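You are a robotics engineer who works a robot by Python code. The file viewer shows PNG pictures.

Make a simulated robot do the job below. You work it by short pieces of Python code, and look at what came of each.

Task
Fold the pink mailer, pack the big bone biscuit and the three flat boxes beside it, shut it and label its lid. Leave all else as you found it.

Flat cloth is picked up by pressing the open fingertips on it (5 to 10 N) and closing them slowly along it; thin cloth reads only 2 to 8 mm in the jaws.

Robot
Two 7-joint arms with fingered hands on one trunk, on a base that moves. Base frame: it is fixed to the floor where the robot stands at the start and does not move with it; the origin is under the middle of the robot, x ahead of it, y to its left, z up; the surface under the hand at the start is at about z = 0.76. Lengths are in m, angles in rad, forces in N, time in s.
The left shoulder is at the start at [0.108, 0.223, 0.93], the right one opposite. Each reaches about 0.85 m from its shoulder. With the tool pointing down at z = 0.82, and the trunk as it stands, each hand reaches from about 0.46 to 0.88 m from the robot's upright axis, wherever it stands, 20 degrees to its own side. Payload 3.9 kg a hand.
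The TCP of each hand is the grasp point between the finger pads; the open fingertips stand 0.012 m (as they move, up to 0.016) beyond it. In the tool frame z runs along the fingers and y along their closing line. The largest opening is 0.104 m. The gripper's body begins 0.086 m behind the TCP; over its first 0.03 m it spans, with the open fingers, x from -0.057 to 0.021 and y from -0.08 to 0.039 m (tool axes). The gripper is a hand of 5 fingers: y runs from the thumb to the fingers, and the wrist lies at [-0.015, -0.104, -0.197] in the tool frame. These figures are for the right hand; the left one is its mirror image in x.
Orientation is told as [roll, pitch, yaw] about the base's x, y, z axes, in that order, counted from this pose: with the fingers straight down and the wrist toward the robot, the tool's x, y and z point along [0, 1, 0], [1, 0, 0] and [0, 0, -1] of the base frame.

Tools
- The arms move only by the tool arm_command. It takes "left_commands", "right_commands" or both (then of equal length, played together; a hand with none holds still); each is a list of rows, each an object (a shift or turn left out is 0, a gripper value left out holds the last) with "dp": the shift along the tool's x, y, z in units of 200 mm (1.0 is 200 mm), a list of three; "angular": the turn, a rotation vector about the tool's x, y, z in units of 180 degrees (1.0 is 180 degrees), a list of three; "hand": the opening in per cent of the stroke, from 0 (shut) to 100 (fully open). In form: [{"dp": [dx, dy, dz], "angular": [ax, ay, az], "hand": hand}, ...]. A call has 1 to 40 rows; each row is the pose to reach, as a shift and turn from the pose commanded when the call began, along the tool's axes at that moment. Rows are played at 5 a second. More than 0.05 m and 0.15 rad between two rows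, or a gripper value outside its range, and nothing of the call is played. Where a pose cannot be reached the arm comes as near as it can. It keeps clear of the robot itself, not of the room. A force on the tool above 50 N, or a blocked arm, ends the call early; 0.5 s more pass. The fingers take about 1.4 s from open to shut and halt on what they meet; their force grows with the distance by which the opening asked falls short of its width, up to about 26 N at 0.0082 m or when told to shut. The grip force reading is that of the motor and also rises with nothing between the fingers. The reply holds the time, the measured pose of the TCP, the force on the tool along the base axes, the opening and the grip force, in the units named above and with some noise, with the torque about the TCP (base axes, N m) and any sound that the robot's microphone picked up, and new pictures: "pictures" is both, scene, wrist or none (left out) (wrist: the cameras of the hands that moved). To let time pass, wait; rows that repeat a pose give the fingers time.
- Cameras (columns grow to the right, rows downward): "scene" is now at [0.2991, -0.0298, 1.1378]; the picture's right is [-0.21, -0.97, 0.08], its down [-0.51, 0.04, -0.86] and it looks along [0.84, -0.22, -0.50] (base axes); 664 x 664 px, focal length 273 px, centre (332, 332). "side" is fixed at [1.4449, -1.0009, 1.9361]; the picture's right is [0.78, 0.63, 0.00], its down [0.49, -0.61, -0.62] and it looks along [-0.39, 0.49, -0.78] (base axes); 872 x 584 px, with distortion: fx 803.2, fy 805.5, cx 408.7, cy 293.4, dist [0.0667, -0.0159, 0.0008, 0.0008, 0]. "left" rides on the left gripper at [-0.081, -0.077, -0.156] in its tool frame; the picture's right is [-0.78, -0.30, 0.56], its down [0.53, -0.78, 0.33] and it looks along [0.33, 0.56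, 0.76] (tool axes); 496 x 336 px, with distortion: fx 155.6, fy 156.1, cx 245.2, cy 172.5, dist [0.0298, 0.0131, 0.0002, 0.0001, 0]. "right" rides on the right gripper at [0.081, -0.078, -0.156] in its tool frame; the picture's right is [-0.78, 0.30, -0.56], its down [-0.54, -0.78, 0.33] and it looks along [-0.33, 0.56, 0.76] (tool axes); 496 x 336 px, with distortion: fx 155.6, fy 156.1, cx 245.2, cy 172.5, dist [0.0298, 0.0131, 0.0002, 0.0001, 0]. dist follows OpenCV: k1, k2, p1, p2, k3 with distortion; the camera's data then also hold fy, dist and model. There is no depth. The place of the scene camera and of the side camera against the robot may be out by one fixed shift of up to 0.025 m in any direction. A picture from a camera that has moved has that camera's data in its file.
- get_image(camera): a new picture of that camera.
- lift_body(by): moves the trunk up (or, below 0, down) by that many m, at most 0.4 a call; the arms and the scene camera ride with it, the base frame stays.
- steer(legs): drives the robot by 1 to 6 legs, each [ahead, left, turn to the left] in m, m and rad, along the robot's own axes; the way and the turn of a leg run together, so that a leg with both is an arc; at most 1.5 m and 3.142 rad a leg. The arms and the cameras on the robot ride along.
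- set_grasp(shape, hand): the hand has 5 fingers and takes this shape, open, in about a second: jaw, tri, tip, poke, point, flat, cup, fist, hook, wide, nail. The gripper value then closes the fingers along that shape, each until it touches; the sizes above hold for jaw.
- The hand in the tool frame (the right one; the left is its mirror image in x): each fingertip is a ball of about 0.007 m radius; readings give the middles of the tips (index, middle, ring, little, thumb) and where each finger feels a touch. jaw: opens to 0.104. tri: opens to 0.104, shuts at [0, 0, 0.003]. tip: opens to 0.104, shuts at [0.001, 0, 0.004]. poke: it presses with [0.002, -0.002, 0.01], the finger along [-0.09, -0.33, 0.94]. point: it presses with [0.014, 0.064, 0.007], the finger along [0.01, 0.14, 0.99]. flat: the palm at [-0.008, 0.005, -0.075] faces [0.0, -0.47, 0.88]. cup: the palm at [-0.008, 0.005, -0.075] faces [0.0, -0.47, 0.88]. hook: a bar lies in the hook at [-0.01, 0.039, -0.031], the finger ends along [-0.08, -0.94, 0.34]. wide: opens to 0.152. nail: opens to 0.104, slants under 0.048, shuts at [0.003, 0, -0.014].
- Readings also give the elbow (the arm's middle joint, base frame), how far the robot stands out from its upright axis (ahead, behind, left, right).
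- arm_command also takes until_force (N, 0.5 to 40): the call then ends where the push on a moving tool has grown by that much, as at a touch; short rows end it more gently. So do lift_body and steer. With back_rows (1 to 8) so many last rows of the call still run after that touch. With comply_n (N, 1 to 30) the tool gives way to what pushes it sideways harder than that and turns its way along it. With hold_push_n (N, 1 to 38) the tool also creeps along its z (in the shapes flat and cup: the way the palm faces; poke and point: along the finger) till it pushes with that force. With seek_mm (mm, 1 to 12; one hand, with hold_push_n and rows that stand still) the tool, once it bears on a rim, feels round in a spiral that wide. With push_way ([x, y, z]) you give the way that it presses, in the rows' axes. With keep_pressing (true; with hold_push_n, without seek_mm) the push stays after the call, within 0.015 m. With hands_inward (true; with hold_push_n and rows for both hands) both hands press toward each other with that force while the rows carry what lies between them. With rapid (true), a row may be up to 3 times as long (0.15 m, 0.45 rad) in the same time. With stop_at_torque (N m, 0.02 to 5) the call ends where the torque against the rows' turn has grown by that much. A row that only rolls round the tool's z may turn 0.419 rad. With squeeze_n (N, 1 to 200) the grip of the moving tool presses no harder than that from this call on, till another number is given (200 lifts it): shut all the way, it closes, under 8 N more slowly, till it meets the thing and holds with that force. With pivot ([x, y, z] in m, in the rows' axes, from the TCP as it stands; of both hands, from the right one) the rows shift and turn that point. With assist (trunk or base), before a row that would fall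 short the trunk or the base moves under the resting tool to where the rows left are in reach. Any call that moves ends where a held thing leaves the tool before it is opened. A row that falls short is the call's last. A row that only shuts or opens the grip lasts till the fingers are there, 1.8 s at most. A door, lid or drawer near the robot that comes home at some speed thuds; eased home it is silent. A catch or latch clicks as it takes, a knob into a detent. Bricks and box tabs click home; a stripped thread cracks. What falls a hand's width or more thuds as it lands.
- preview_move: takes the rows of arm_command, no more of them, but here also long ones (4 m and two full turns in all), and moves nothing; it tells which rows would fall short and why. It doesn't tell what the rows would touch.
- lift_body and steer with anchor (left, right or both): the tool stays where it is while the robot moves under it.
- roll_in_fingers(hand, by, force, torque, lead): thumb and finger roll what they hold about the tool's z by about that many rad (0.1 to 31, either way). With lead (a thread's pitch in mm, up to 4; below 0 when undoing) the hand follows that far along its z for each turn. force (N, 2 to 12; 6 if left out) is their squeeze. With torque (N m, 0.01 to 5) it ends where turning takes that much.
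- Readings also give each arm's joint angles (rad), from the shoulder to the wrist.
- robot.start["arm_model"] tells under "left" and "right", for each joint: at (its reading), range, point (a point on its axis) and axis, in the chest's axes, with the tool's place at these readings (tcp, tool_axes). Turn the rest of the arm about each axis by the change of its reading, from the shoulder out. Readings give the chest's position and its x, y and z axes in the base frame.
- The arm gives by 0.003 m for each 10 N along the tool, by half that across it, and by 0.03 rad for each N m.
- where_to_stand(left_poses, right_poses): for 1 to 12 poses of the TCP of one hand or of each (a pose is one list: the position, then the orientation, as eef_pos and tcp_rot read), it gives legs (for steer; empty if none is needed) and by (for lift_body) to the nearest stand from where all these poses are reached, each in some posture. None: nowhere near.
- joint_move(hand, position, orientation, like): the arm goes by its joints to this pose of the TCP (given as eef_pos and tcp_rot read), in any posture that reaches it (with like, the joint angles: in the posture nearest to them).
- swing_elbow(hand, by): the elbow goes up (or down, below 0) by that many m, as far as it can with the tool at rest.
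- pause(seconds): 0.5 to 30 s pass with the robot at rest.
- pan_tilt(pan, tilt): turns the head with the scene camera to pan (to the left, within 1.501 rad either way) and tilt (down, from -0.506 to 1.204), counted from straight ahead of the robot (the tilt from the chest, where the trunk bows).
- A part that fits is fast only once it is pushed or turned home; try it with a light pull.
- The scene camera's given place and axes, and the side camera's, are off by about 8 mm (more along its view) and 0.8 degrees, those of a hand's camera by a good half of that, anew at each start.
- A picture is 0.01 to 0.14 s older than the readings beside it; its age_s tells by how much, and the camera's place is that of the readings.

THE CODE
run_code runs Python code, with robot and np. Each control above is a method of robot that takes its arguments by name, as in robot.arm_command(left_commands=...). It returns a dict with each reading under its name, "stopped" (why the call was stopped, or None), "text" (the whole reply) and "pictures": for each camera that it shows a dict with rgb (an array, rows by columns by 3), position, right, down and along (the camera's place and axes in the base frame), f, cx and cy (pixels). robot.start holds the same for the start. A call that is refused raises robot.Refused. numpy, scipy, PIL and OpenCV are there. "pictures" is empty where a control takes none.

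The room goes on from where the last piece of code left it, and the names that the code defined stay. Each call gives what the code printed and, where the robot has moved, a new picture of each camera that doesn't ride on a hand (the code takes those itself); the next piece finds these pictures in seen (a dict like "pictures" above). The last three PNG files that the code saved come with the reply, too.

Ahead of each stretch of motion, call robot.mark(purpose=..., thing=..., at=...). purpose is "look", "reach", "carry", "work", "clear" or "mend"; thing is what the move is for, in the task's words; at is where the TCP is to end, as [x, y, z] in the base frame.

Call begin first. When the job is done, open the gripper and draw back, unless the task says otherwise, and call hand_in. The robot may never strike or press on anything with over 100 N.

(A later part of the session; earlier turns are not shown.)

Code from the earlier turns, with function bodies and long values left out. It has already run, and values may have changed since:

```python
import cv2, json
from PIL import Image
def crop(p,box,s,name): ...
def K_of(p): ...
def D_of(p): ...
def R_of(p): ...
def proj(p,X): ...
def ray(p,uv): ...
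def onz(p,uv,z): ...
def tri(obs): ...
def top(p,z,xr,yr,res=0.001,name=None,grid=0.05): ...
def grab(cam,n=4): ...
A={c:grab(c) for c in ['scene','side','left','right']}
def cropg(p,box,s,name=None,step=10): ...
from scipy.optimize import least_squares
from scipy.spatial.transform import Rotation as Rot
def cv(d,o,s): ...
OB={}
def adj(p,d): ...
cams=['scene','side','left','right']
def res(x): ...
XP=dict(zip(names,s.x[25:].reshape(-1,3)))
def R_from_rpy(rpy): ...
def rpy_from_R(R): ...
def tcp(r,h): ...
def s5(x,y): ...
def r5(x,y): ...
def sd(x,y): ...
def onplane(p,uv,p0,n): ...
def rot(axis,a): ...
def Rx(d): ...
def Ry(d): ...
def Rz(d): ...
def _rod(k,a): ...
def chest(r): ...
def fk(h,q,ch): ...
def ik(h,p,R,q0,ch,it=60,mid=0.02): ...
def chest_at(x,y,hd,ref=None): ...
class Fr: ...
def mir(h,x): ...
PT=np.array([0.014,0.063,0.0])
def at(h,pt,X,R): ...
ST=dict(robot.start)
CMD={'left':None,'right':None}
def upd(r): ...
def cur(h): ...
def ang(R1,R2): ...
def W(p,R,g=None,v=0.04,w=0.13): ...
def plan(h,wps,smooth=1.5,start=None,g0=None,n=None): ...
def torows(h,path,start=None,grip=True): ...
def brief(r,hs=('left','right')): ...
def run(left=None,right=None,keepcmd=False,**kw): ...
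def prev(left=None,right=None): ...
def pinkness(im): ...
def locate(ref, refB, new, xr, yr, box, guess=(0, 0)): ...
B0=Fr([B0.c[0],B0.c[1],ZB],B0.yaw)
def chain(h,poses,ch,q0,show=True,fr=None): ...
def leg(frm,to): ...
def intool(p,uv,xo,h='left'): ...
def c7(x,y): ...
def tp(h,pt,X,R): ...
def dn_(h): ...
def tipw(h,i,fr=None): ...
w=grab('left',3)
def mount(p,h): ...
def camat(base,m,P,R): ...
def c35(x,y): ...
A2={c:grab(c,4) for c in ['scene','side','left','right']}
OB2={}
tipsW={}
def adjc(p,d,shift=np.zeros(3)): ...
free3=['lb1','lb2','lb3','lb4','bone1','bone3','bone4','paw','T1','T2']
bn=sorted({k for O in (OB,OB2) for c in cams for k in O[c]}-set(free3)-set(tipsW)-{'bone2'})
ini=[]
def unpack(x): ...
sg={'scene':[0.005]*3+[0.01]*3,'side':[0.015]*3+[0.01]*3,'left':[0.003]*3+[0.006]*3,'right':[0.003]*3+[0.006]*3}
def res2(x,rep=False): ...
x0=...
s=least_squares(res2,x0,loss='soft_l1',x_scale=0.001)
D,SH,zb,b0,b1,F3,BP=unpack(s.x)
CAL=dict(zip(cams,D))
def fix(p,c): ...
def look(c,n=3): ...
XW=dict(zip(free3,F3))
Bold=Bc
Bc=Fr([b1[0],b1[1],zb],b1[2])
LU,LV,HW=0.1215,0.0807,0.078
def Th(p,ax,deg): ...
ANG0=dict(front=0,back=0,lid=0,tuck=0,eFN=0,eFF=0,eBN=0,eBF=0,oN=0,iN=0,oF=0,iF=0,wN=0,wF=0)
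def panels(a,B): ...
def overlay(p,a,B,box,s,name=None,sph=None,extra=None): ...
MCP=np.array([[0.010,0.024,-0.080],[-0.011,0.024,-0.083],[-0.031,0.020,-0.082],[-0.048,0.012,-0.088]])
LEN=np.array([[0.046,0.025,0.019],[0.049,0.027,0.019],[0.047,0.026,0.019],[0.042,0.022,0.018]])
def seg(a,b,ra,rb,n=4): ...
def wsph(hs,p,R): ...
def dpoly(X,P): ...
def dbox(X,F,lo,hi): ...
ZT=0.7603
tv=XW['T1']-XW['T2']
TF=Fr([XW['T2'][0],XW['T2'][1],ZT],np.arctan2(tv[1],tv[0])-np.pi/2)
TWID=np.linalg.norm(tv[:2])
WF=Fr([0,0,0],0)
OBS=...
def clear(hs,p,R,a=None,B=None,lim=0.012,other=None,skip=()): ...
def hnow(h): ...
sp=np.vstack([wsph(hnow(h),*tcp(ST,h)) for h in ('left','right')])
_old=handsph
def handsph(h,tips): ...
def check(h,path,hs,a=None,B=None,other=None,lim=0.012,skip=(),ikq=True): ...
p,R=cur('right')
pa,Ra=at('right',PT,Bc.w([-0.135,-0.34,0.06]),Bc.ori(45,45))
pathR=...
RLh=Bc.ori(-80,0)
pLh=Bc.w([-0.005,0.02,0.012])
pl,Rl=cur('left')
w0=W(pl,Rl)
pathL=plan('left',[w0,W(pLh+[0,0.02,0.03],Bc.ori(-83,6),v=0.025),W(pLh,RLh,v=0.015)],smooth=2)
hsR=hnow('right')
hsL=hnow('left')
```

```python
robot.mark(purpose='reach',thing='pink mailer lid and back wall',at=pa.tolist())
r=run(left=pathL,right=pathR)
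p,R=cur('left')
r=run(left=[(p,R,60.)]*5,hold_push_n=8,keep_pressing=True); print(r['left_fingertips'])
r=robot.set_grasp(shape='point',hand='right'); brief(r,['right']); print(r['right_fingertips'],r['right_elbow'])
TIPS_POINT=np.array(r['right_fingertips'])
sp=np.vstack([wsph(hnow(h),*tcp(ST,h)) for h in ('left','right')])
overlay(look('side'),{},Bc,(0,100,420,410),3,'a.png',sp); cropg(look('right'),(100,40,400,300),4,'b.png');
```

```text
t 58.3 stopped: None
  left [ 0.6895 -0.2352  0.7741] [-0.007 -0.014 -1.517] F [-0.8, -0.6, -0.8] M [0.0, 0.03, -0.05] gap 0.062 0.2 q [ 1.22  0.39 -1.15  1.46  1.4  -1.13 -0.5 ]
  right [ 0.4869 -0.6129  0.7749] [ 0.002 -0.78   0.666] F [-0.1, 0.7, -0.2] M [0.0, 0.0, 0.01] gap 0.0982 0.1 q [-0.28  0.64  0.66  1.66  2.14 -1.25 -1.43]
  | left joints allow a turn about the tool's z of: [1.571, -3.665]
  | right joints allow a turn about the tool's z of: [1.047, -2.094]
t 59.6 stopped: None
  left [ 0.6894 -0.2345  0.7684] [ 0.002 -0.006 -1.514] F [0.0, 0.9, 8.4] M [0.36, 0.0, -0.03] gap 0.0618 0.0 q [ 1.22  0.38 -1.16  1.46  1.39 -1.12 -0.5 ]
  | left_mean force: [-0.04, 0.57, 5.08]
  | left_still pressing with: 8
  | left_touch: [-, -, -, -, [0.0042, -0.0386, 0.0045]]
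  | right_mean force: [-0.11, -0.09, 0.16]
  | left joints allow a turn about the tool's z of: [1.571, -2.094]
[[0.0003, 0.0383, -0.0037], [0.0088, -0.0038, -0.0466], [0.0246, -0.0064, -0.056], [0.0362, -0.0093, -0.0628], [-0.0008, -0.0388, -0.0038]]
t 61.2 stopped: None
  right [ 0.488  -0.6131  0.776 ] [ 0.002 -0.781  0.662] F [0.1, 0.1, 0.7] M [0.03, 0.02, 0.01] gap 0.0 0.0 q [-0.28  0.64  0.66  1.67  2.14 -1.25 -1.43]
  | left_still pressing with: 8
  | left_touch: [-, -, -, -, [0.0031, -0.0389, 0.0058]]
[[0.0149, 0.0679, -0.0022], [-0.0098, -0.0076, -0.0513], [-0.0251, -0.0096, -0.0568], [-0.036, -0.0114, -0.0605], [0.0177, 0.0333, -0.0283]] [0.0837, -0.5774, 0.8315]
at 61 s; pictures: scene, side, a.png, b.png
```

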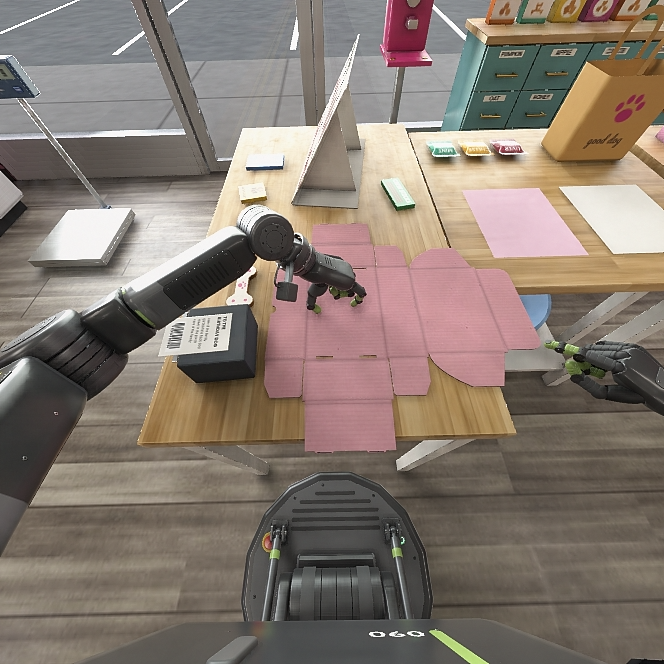

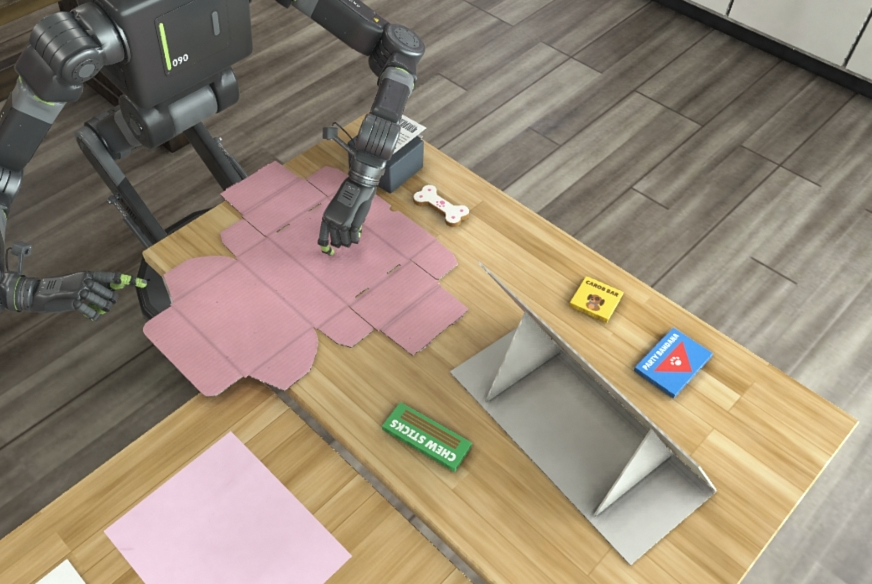

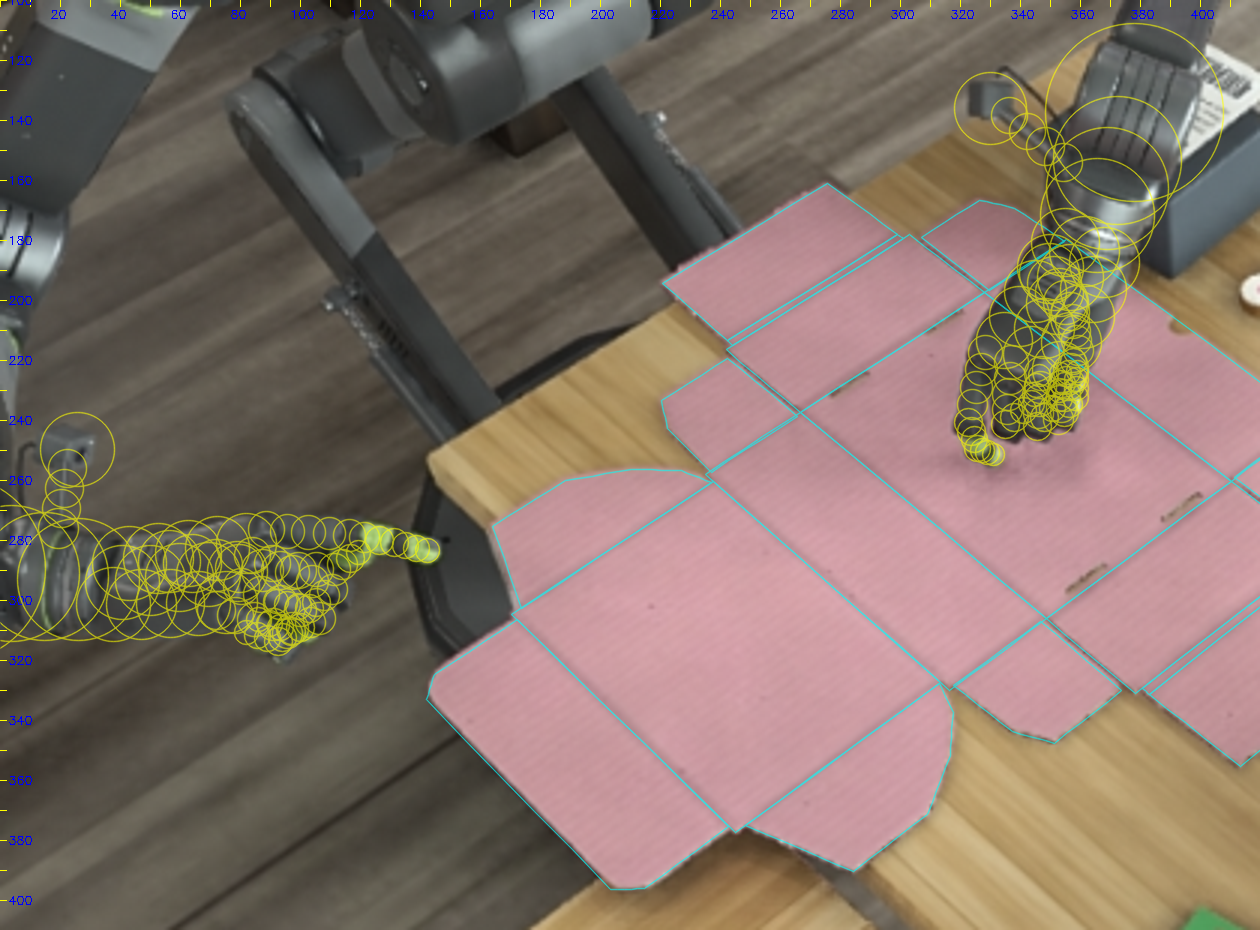

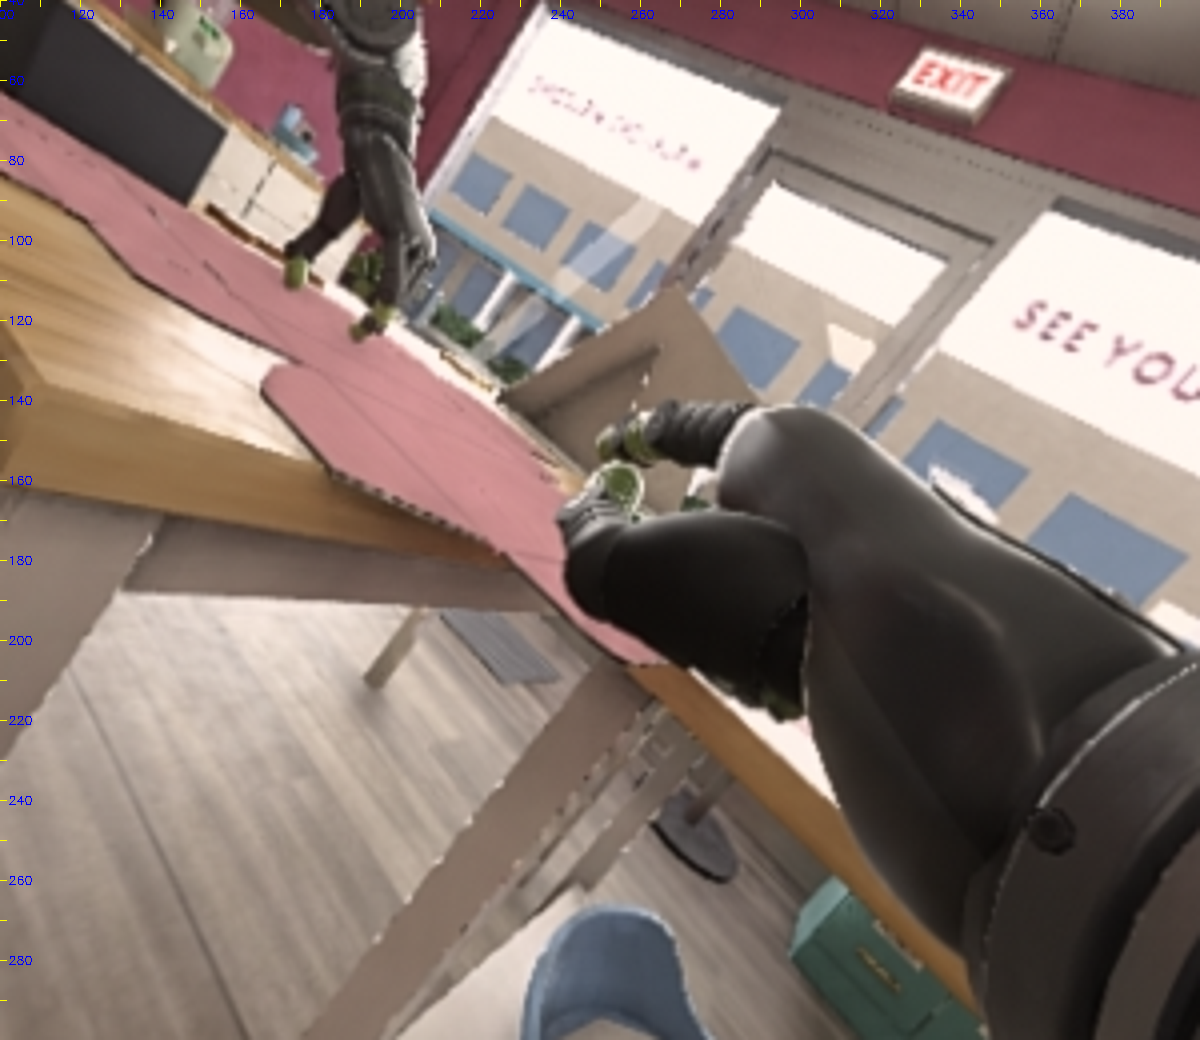

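```python
PT=TIPS_POINT[0].copy(); HP={h:handsph(h,mir(h,TIPS_POINT)) for h in ('left','right')}
def Wt(h,pt,X,ori,B=None,**k): B=B or Bc; return W(*at(h,pt,B.w(X),B.ori(*ori)),**k)
def backang(i,p,R):
    x=Bc.l(p+R@PT); dv=-(x[1]+LV); dz=x[2]+0.001; r_=np.hypot(dv,dz)
    return {'back':max(0,np.degrees(np.arctan2(dz,dv)+np.arcsin(0.0085/r_)))}
def arcb(th,r_,u=-0.085): return [u,-LV-r_*np.cos(np.radians(th)),r_*np.sin(np.radians(th))]
wp1=[Wt('right',PT,[-0.14,-0.345,-0.005],(45,58)),Wt('right',PT,[-0.12,-0.325,-0.028],(45,62),v=0.025),Wt('right',PT,[-0.088,-0.296,-0.026],(45,62),v=0.02)]
wp2=[Wt('right',PT,[-0.088,-0.296,0.01],(45,62),v=0.015),Wt('right',PT,arcb(15,0.214),(45,58),v=0.025),Wt('right',PT,arcb(30,0.2),(45,52),v=0.03),Wt('right',PT,arcb(45,0.16),(45,45),v=0.03)]
wp3=[Wt('right',PT,arcb(58,0.11),(47,38),v=0.025),Wt('right',PT,arcb(70,0.068),(50,32),v=0.02),Wt('right',PT,arcb(85,0.064),(50,32),v=0.015),Wt('right',PT,arcb(102,0.064),(50,32),v=0.012)]
path=plan('right',wp1+wp2+wp3)
check('right',path,HP['right'],backang,other=wsph(hnow('left'),*tcp(ST,'left')),lim=0.006)
prev(right=path)
for a in (100,110,120,130): print(a,clear(hnow('left'),*tcp(ST,'left'),{'back':a},Bc,0.03,skip=('floor','table','front')))
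```

```text
right 7 {'lid': ('idx2', -4), 'tuck': ('idx2', -5), 'wN': ('idx2', 3)}
    right 8 {'lid': ('idx2', -3), 'tuck': ('idx2', -3), 'wN': ('idx2', 4)}
    right 9 {'lid': ('idx2', -2), 'tuck': ('idx2', -2), 'wN': ('idx2', 4)}
    right 10 {'lid': ('idx2', -1), 'tuck': ('idx2', -1), 'wN': ('idx2', 5)}
    right 11 {'lid': ('idx2', 0), 'tuck': ('idx2', 2), 'wN': ('idx2', 4)}
    right 12 {'lid': ('idx3', 0), 'tuck': ('idx2', 5), 'wN': ('idx2', 4)}
    right 13 {'lid': ('idx3', 0), 'wN': ('idx2', 6)}
    right 14 {'lid': ('idx3', 0)}
    right 15 {'lid': ('idx3', 0)}
    right 16 {'lid': ('idx3', 0)}
    right 17 {'lid': ('idx3', 0)}
    right 18 {'back': ('idx3', 0), 'lid': ('idx3', 0)}
    right 19 {'back': ('idx3', 0), 'lid': ('idx3', 6)}
    right 20 {'back': ('idx3', 0)}
    right 21 {'back': ('idx3', 0)}
    right 22 {'back': ('idx3', 0)}
    right 23 rows, end q [ 0.01  0.45  0.05  2.21  1.2  -1.03 -0.65] elbow [ 0.16 -0.53  0.78]
23 rows: every row is in reach
right fingertips at the last pose, as now bent (base frame): [[0.598, -0.309, 0.825], [0.549, -0.389, 0.827], [0.556, -0.403, 0.83], [0.561, -0.413, 0.832], [0.564, -0.336, 0.827]]
100 {'back': ('idx1', 26)}
110 {'back': ('idx1', 15), 'lid': ('idx1', 18)}
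120 {'back': ('idx1', 4), 'lid': ('idx1', 5), 'tuck': ('wrist', 19)}
130 {'back': ('idx1', -9), 'lid': ('idx1', -12), 'tuck': ('wrist', -30), 'wN': ('cam', 0)}
at 61 s; pictures: scene, side
```

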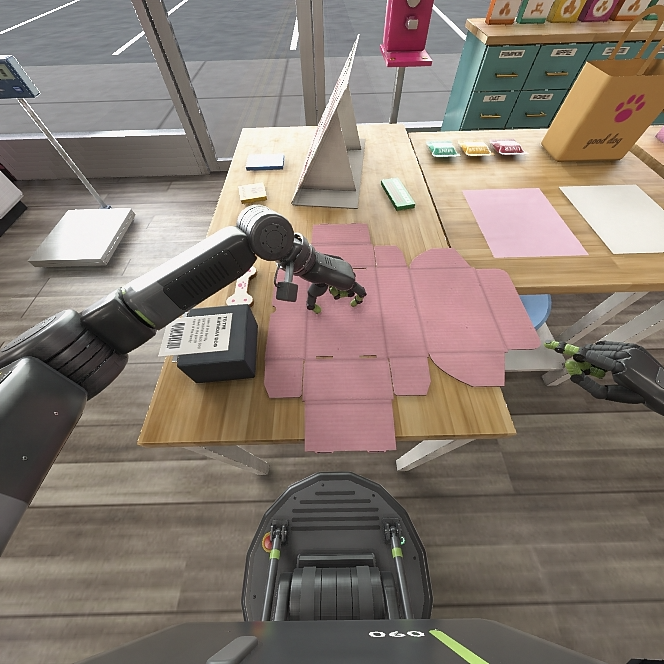

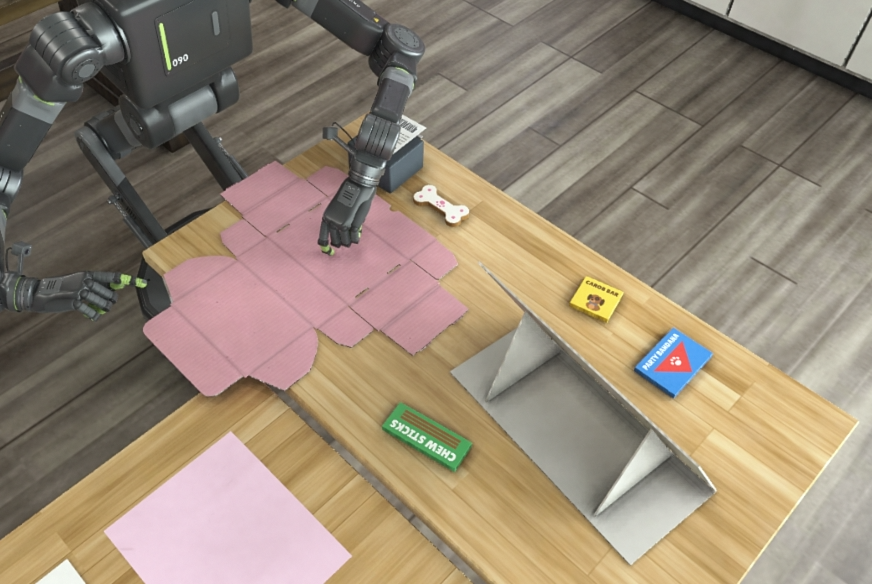

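```python
robot.mark(purpose='work',thing='pink mailer back wall',at=wp2[-1]['p'].tolist())
r=run(right=plan('right',wp1+wp2),keepcmd=True); print(r['right_elbow'],r['left_contact_force'],r['right_fingertips'][0])
a=backang(0,*tcp(ST,'right')); print(a)
overlay(look('side'),a,Bc,(80,120,480,410),3,'a.png'); overlay(look('scene'),a,Bc,(240,200,580,470),3.6,'b.png');
```

```text
t 64.9 stopped: None
  right [ 0.5536 -0.4744  0.824 ] [ 0.001 -0.788  0.661] F [-0.1, -1.9, 0.3] M [0.04, 0.0, -0.02] gap 0.096 0.0 q [-0.2   0.63  0.38  2.08  1.84 -0.86 -1.05]
  | left_still pressing with: 8
  | left_touch: [[-0.0035, 0.0372, 0.0049], -, -, -, [0.0027, -0.0398, 0.0049]]
  | right_touch: [[0.0172, 0.0674, -0.0033], -, -, -, -]
  | right joints allow a turn about the tool's z of: [1.396, -2.967]
[0.1009, -0.5789, 0.8219] [-0.1, 0.8, 7.8] [0.013, 0.0622, 0.0]
{'back': np.float64(47.73874341222712)}
at 65 s; pictures: scene, side, a.png, b.png
```

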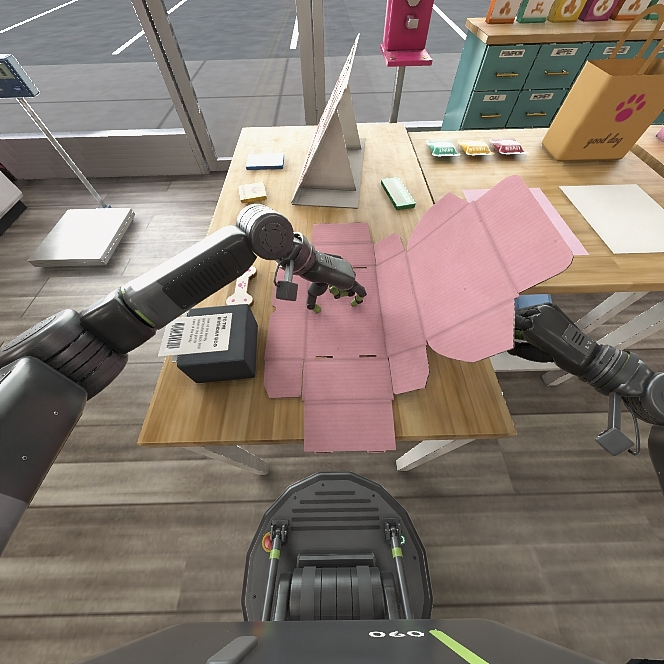

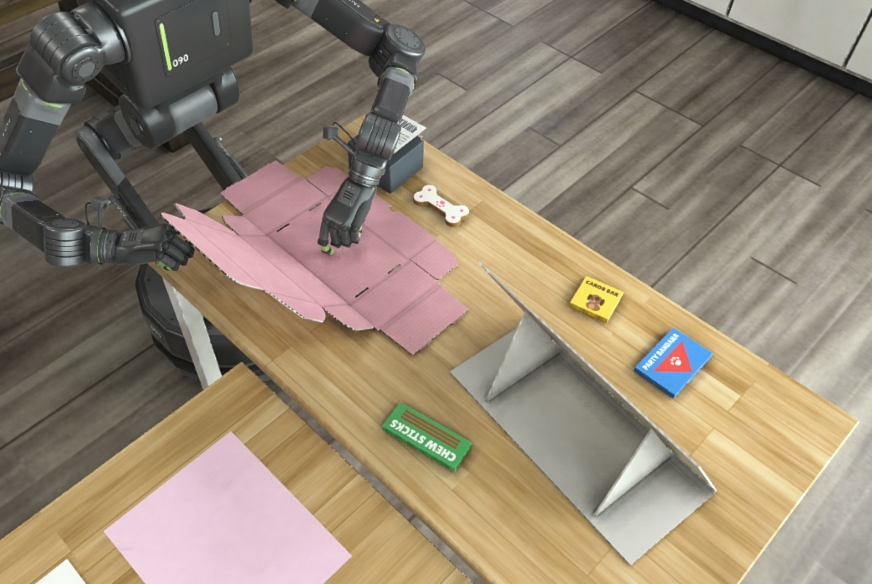

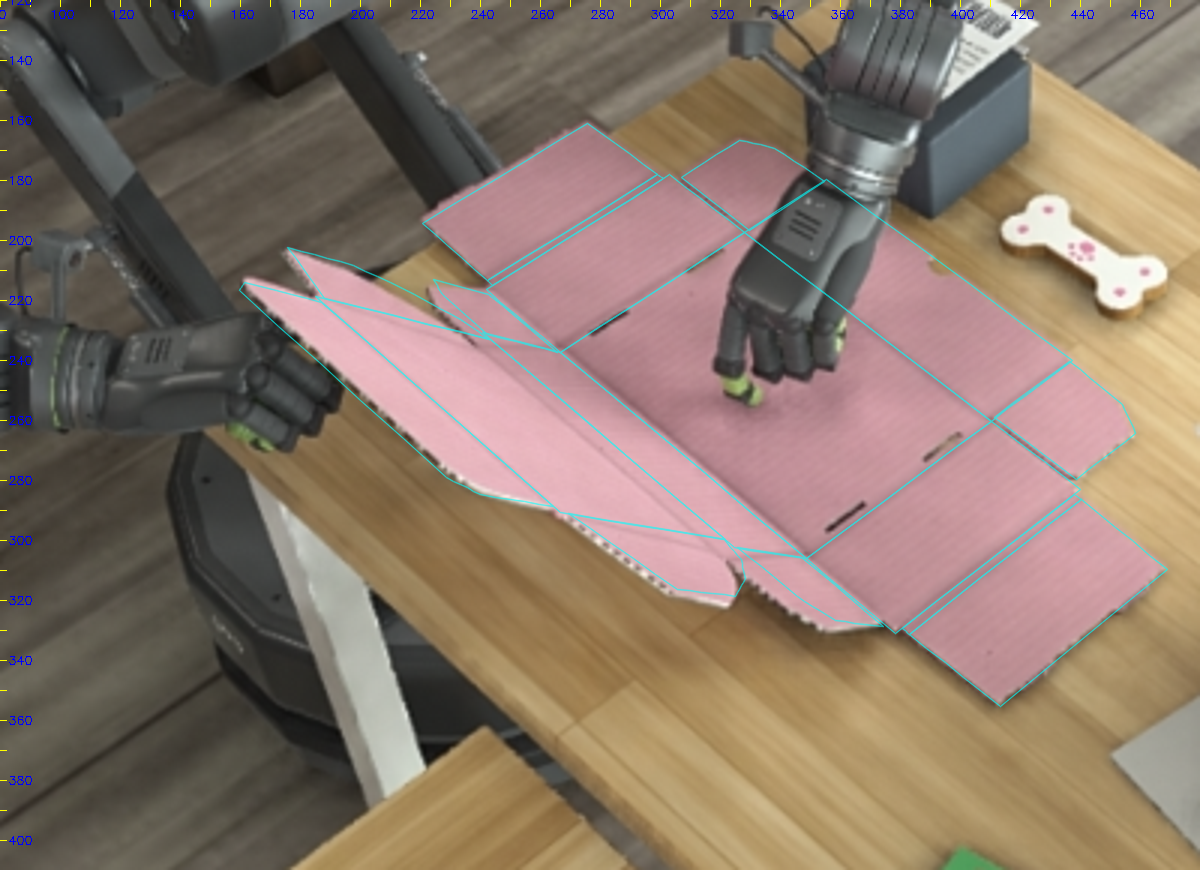

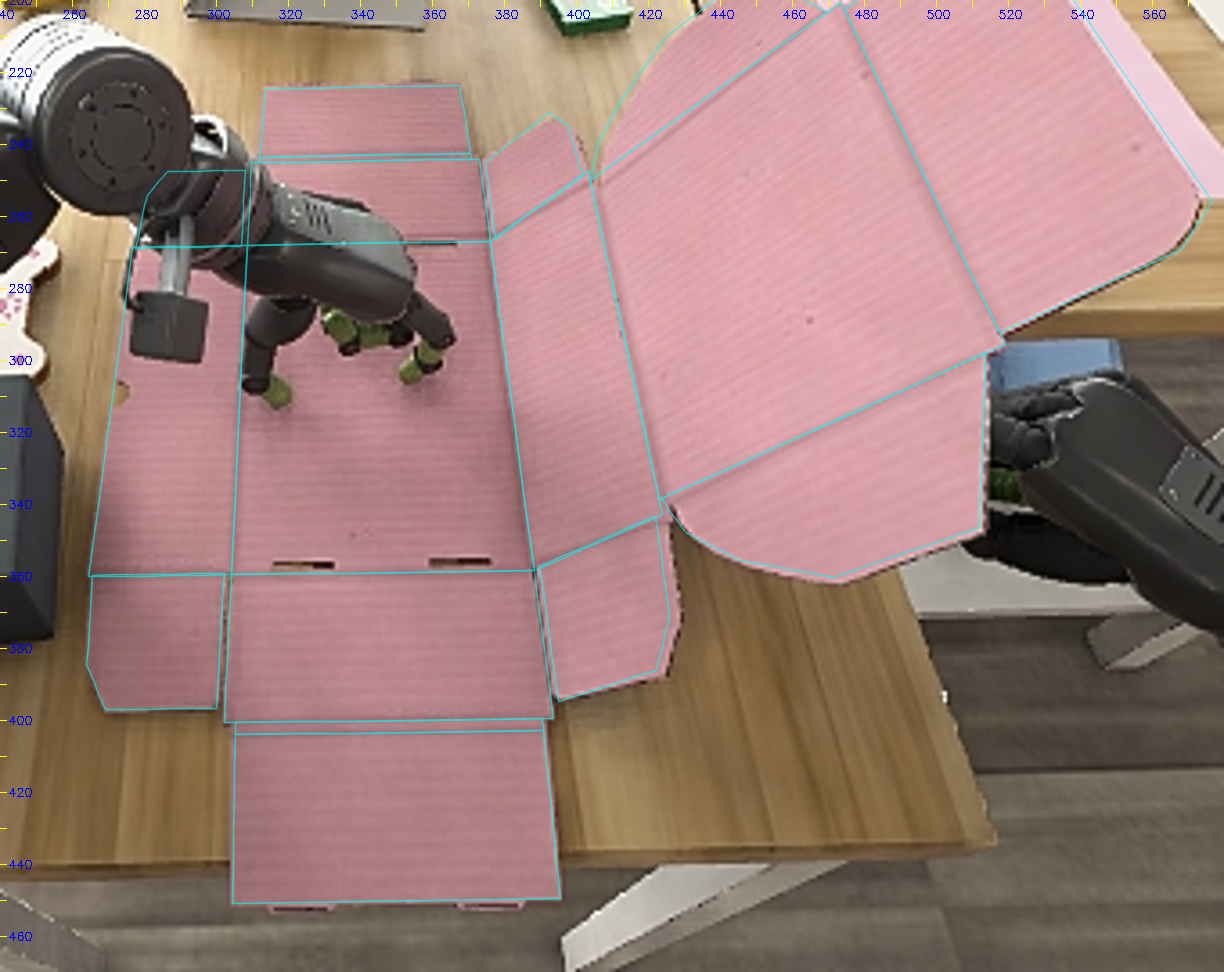

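```python
wp3=[Wt('right',PT,arcb(58,0.125),(47,38),v=0.025),Wt('right',PT,arcb(72,0.095),(50,32),v=0.02),Wt('right',PT,arcb(86,0.09),(50,32),v=0.018),Wt('right',PT,arcb(99,0.09),(50,32),v=0.012)]
robot.mark(purpose='work',thing='pink mailer back wall',at=wp3[-1]['p'].tolist())
r=run(right=plan('right',wp3),keepcmd=True); print(r['right_elbow'],r['left_contact_force'],r['right_fingertips'][0],tipw('right',0))
a={'back':98}
overlay(look('side'),a,Bc,(130,80,480,380),3,'a.png'); overlay(look('scene'),a,Bc,(240,150,580,470),3.2,'b.png');
```

```text
t 67.0 stopped: None
  right [ 0.5657 -0.3566  0.8139] [ 0.007 -0.56   0.748] F [-0.5, -2.5, 0.4] M [0.07, 0.03, -0.11] gap 0.096 0.1 q [ 0.05  0.72 -0.08  2.27  1.22 -0.82 -0.43]
  | left_still pressing with: 8
  | left_touch: [-, -, -, -, [0.0033, -0.0386, 0.0058]]
  | right_touch: [[0.0193, 0.0679, 0.0057], -, -, -, -]
  | right joints allow a turn about the tool's z of: [1.047, -4.538]
[0.1696, -0.5987, 0.8235] [-1.6, 0.6, 7.6] [0.014, 0.0626, -0.0013] [-0.0883 -0.0696  0.0854]
at 67 s; pictures: scene, side, a.png, b.png
```

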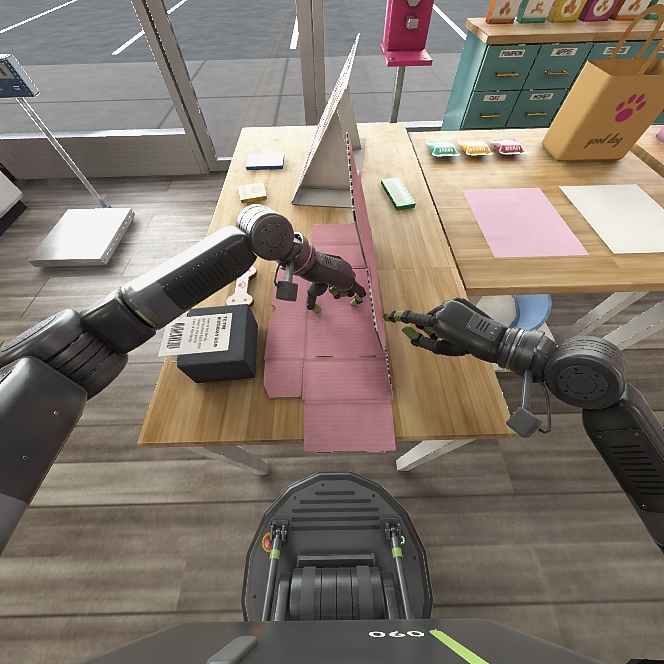

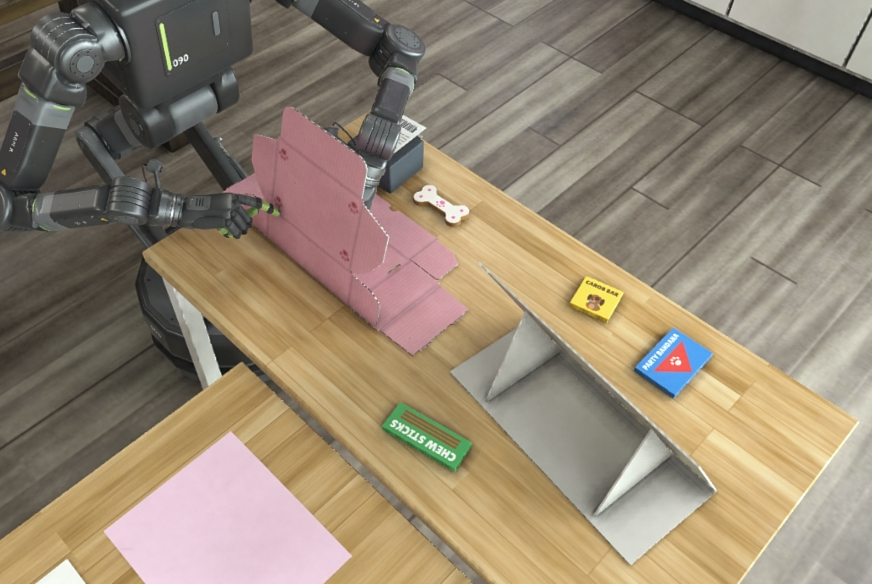

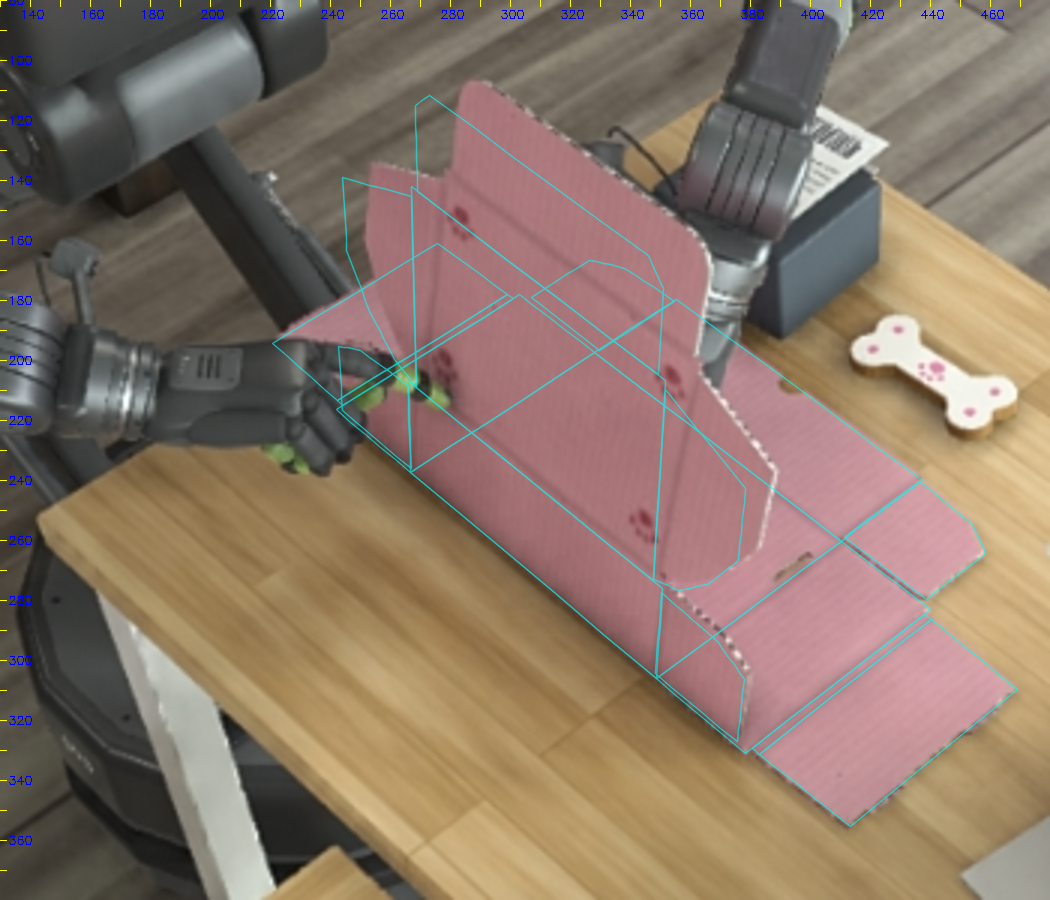

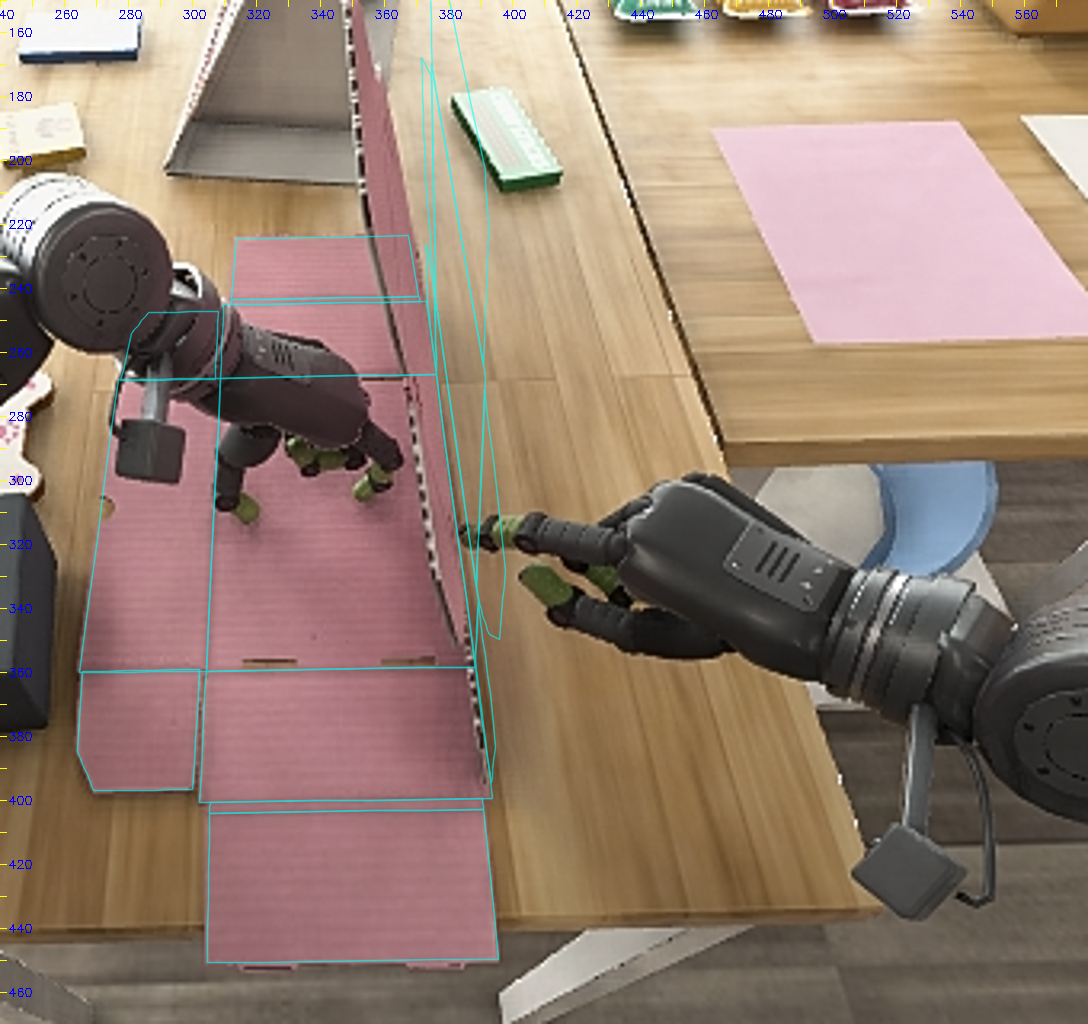

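```python
wp=[Wt('right',PT,[-0.12,-0.115,0.07],(42,28),v=0.015),Wt('right',PT,[-0.172,-0.122,0.05],(30,22),v=0.025)]
path=plan('right',wp); check('right',path,HP['right'],{'back':75},lim=0.004)
robot.mark(purpose='reach',thing='pink mailer back wall near ear',at=wp[-1]['p'].tolist())
r=run(right=path,keepcmd=True); print(r['right_elbow'],r['right_fingertips'][0],tipw('right',0))
a={'back':85}; sd_=look('side'); sc=look('scene')
overlay(sd_,a,Bc,(130,80,480,380),3,'a.png'); overlay(sc,a,Bc,(240,100,580,470),3,'b.png');
```

```text
right 0 {'lid': ('idx1', -5), 'wN': ('idx1', -9)}
    right 1 {'lid': ('idx1', -6), 'wN': ('idx1', -8)}
    right 2 {'back': ('idx3', 3), 'lid': ('idx2', -7), 'wN': ('idx2', -9)}
    right 3 {'back': ('idx3', -7), 'lid': ('idx3', -8), 'eBN': ('idx3', 4), 'wN': ('idx3', -8)}
    right 4 {'back': ('idx3', 1), 'lid': ('idx3', 2), 'eBN': ('idx3', 2), 'wN': ('idx3', 2)}
    right 6 {'ik': (np.float64(0.009), np.float64(0.03))}
    right 7 {'ik': (np.float64(0.023), np.float64(0.07))}
    right 8 {'ik': (np.float64(0.028), np.float64(0.08))}
    right 9 rows, end q [-0.4   0.3   0.34  2.49  1.02 -1.07 -0.53] elbow [ 0.04 -0.47  0.79]
t 68.9 stopped: None
  right [ 0.4889 -0.3962  0.7948] [ 0.007 -0.445  0.521] F [-0.6, -0.6, 0.0] M [0.0, 0.01, 0.0] gap 0.096 0.0 q [-0.38  0.68  0.2   2.51  0.97 -0.83 -0.24]
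  | left_still pressing with: 8
  | left_touch: [-, -, -, -, [0.0044, -0.039, 0.0052]]
  | right_touch: [[0.0183, 0.0681, -0.0024], -, -, -, -]
  | right hand out of reach, approached as far as the arm can: row 7 (row 7: joint 4 at its end (1 is at the shoulder); short by 0.009 m and 0.035 rad)
  | right joints allow a turn about the tool's z of: [0.0, -4.014]
[0.065, -0.5835, 0.8454] [0.0129, 0.0619, -0.0001] [-0.1459 -0.1234  0.0587]
at 69 s; pictures: scene, side, a.png, b.png
```

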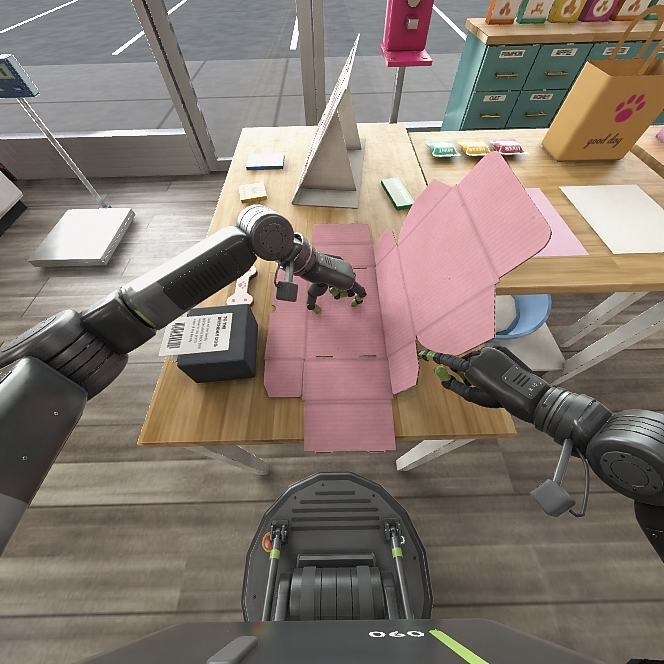

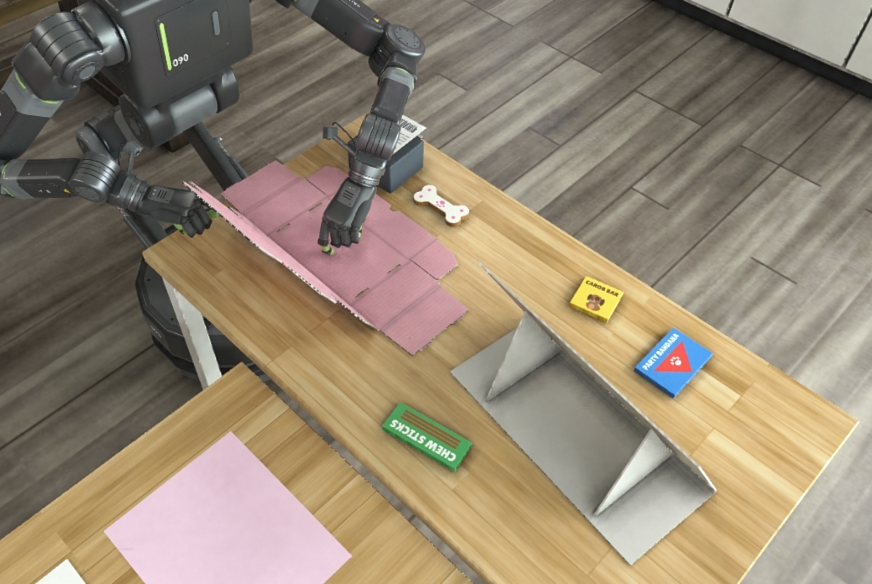

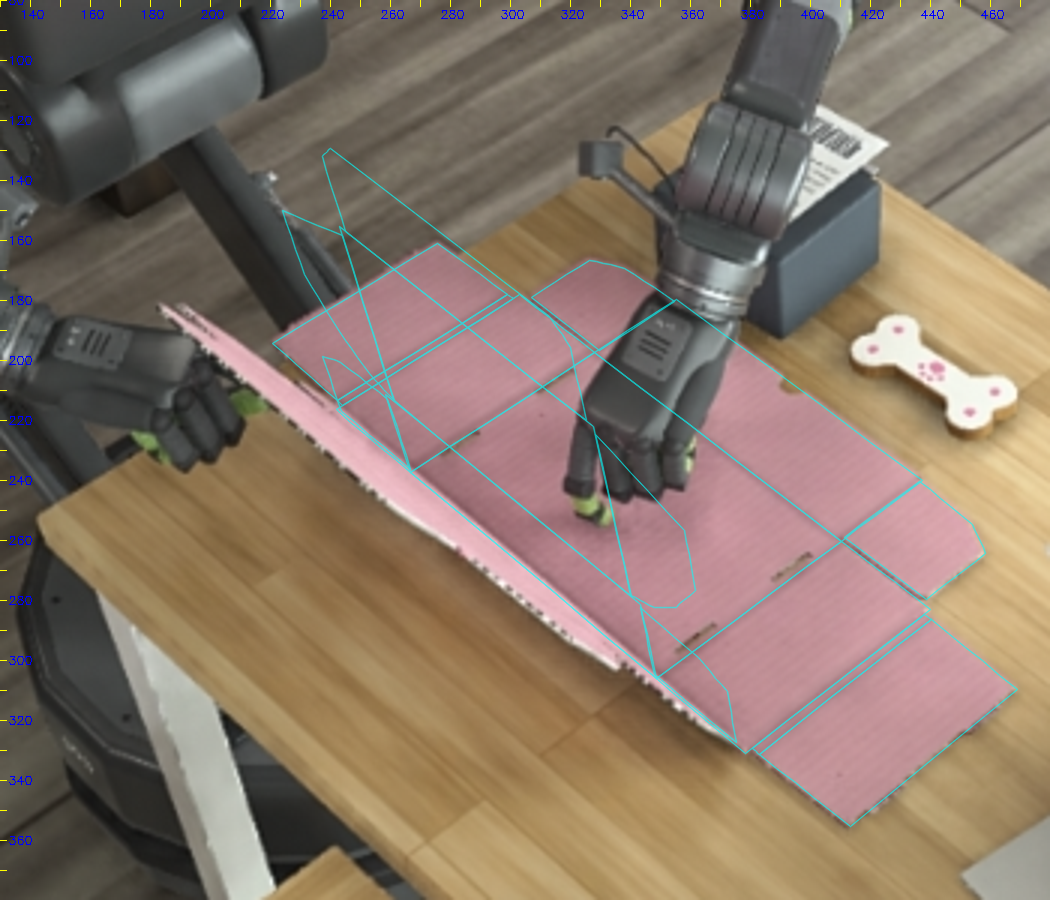

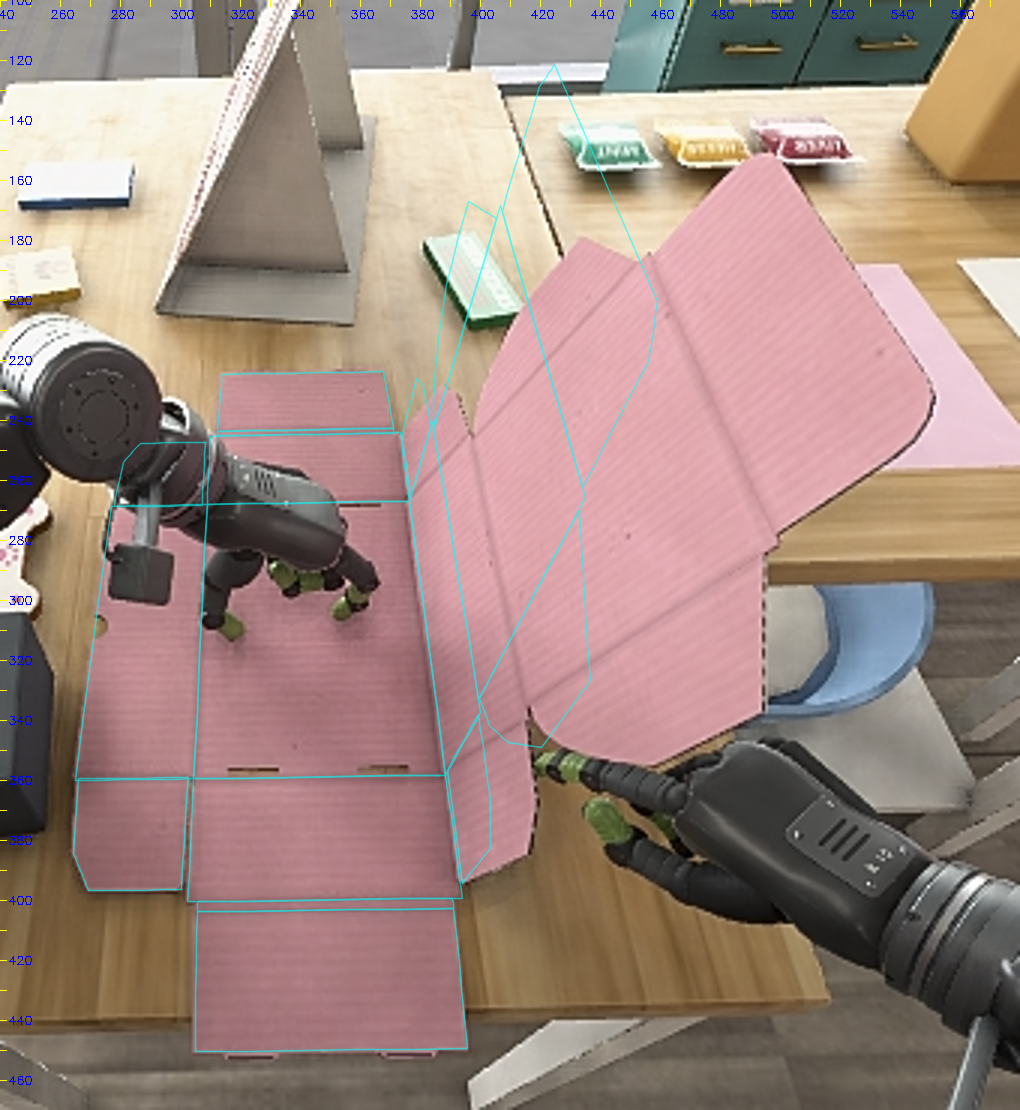

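```python
def fitb(obs,free,a0,B=None,pose=False,show=True):
    # obs: (picture, panel, vertex index, (u,v))
    B=B or Bc; a0={**ANG0,**a0}
    def mk(x):
        a=dict(a0); a.update(zip(free,x[:len(free)])); F=Fr(B.c+[x[-3]/1000,x[-2]/1000,0],B.yaw+np.radians(x[-1])) if pose else B; return a,F
    def f(x):
        a,F=mk(x); P=panels(a,F); r=[proj(p,P[n][i])[0]-uv for p,n,i,uv in obs]
        return np.r_[np.ravel(r),0.003*(x-x0)]
    x0=np.array([a0[k] for k in free]+([0,0,0] if pose else []),float)
    s=least_squares(f,x0); a,F=mk(s.x)
    if show: print({k:round(float(a[k]),1) for k in free},'pose',np.round(s.x[-3:],1) if pose else '', 'res',np.round(s.fun[:2*len(obs)],1).tolist())
    return a,F
def cc(o,s): return lambda x,y:(o[0]+x/s,o[1]+y/s)
c=cc((240,100),3)
a,_=fitb([(sc,'back',1,c(416,706)),(sc,'back',2,c(472,436)),(sc,'lid',1,c(779,545)),(sc,'lid',2,c(651,254)),(sc,'eBN',2,c(529,853)),(sc,'wN',4,c(765,713)),(sc,'tuck',3,c(763,153))],['back','lid','eBN','wN','tuck'],{'back':60})
r=robot.pause(seconds=1.0); brief(r)
```

```text
{'back': 83.5, 'lid': -34.0, 'eBN': -15.1, 'wN': -42.3, 'tuck': 14.1} pose  res [22.7, 2.0, -12.3, -5.0, -6.3, 3.2, -4.6, 4.4, -0.7, -2.8, 1.0, 0.3, -2.1, 3.0]
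t 70.0 stopped: None
  left [ 0.6893 -0.2347  0.7672] [ 0.002 -0.008 -1.515] F [0.5, -0.4, 7.4] M [0.28, -0.01, -0.02] gap 0.0622 0.0 q [ 1.22  0.38 -1.16  1.46  1.39 -1.13 -0.5 ]
  right [ 0.4887 -0.3961  0.7937] [ 0.007 -0.445  0.522] F [-0.6, -1.5, 1.0] M [0.02, -0.02, -0.01] gap 0.096 0.1 q [-0.38  0.68  0.2   2.51  0.97 -0.83 -0.24]
  | left_mean force: [-0.12, 0.88, 7.93]
  | left_still pressing with: 8
  | left_touch: [-, -, -, -, [0.0035, -0.0397, 0.005]]
  | right_mean force: [0.02, -0.76, 0.08]
  | right_touch: [[0.0187, 0.0693, -0.0028], -, -, -, -]
at 70 s; pictures: scene, side
```

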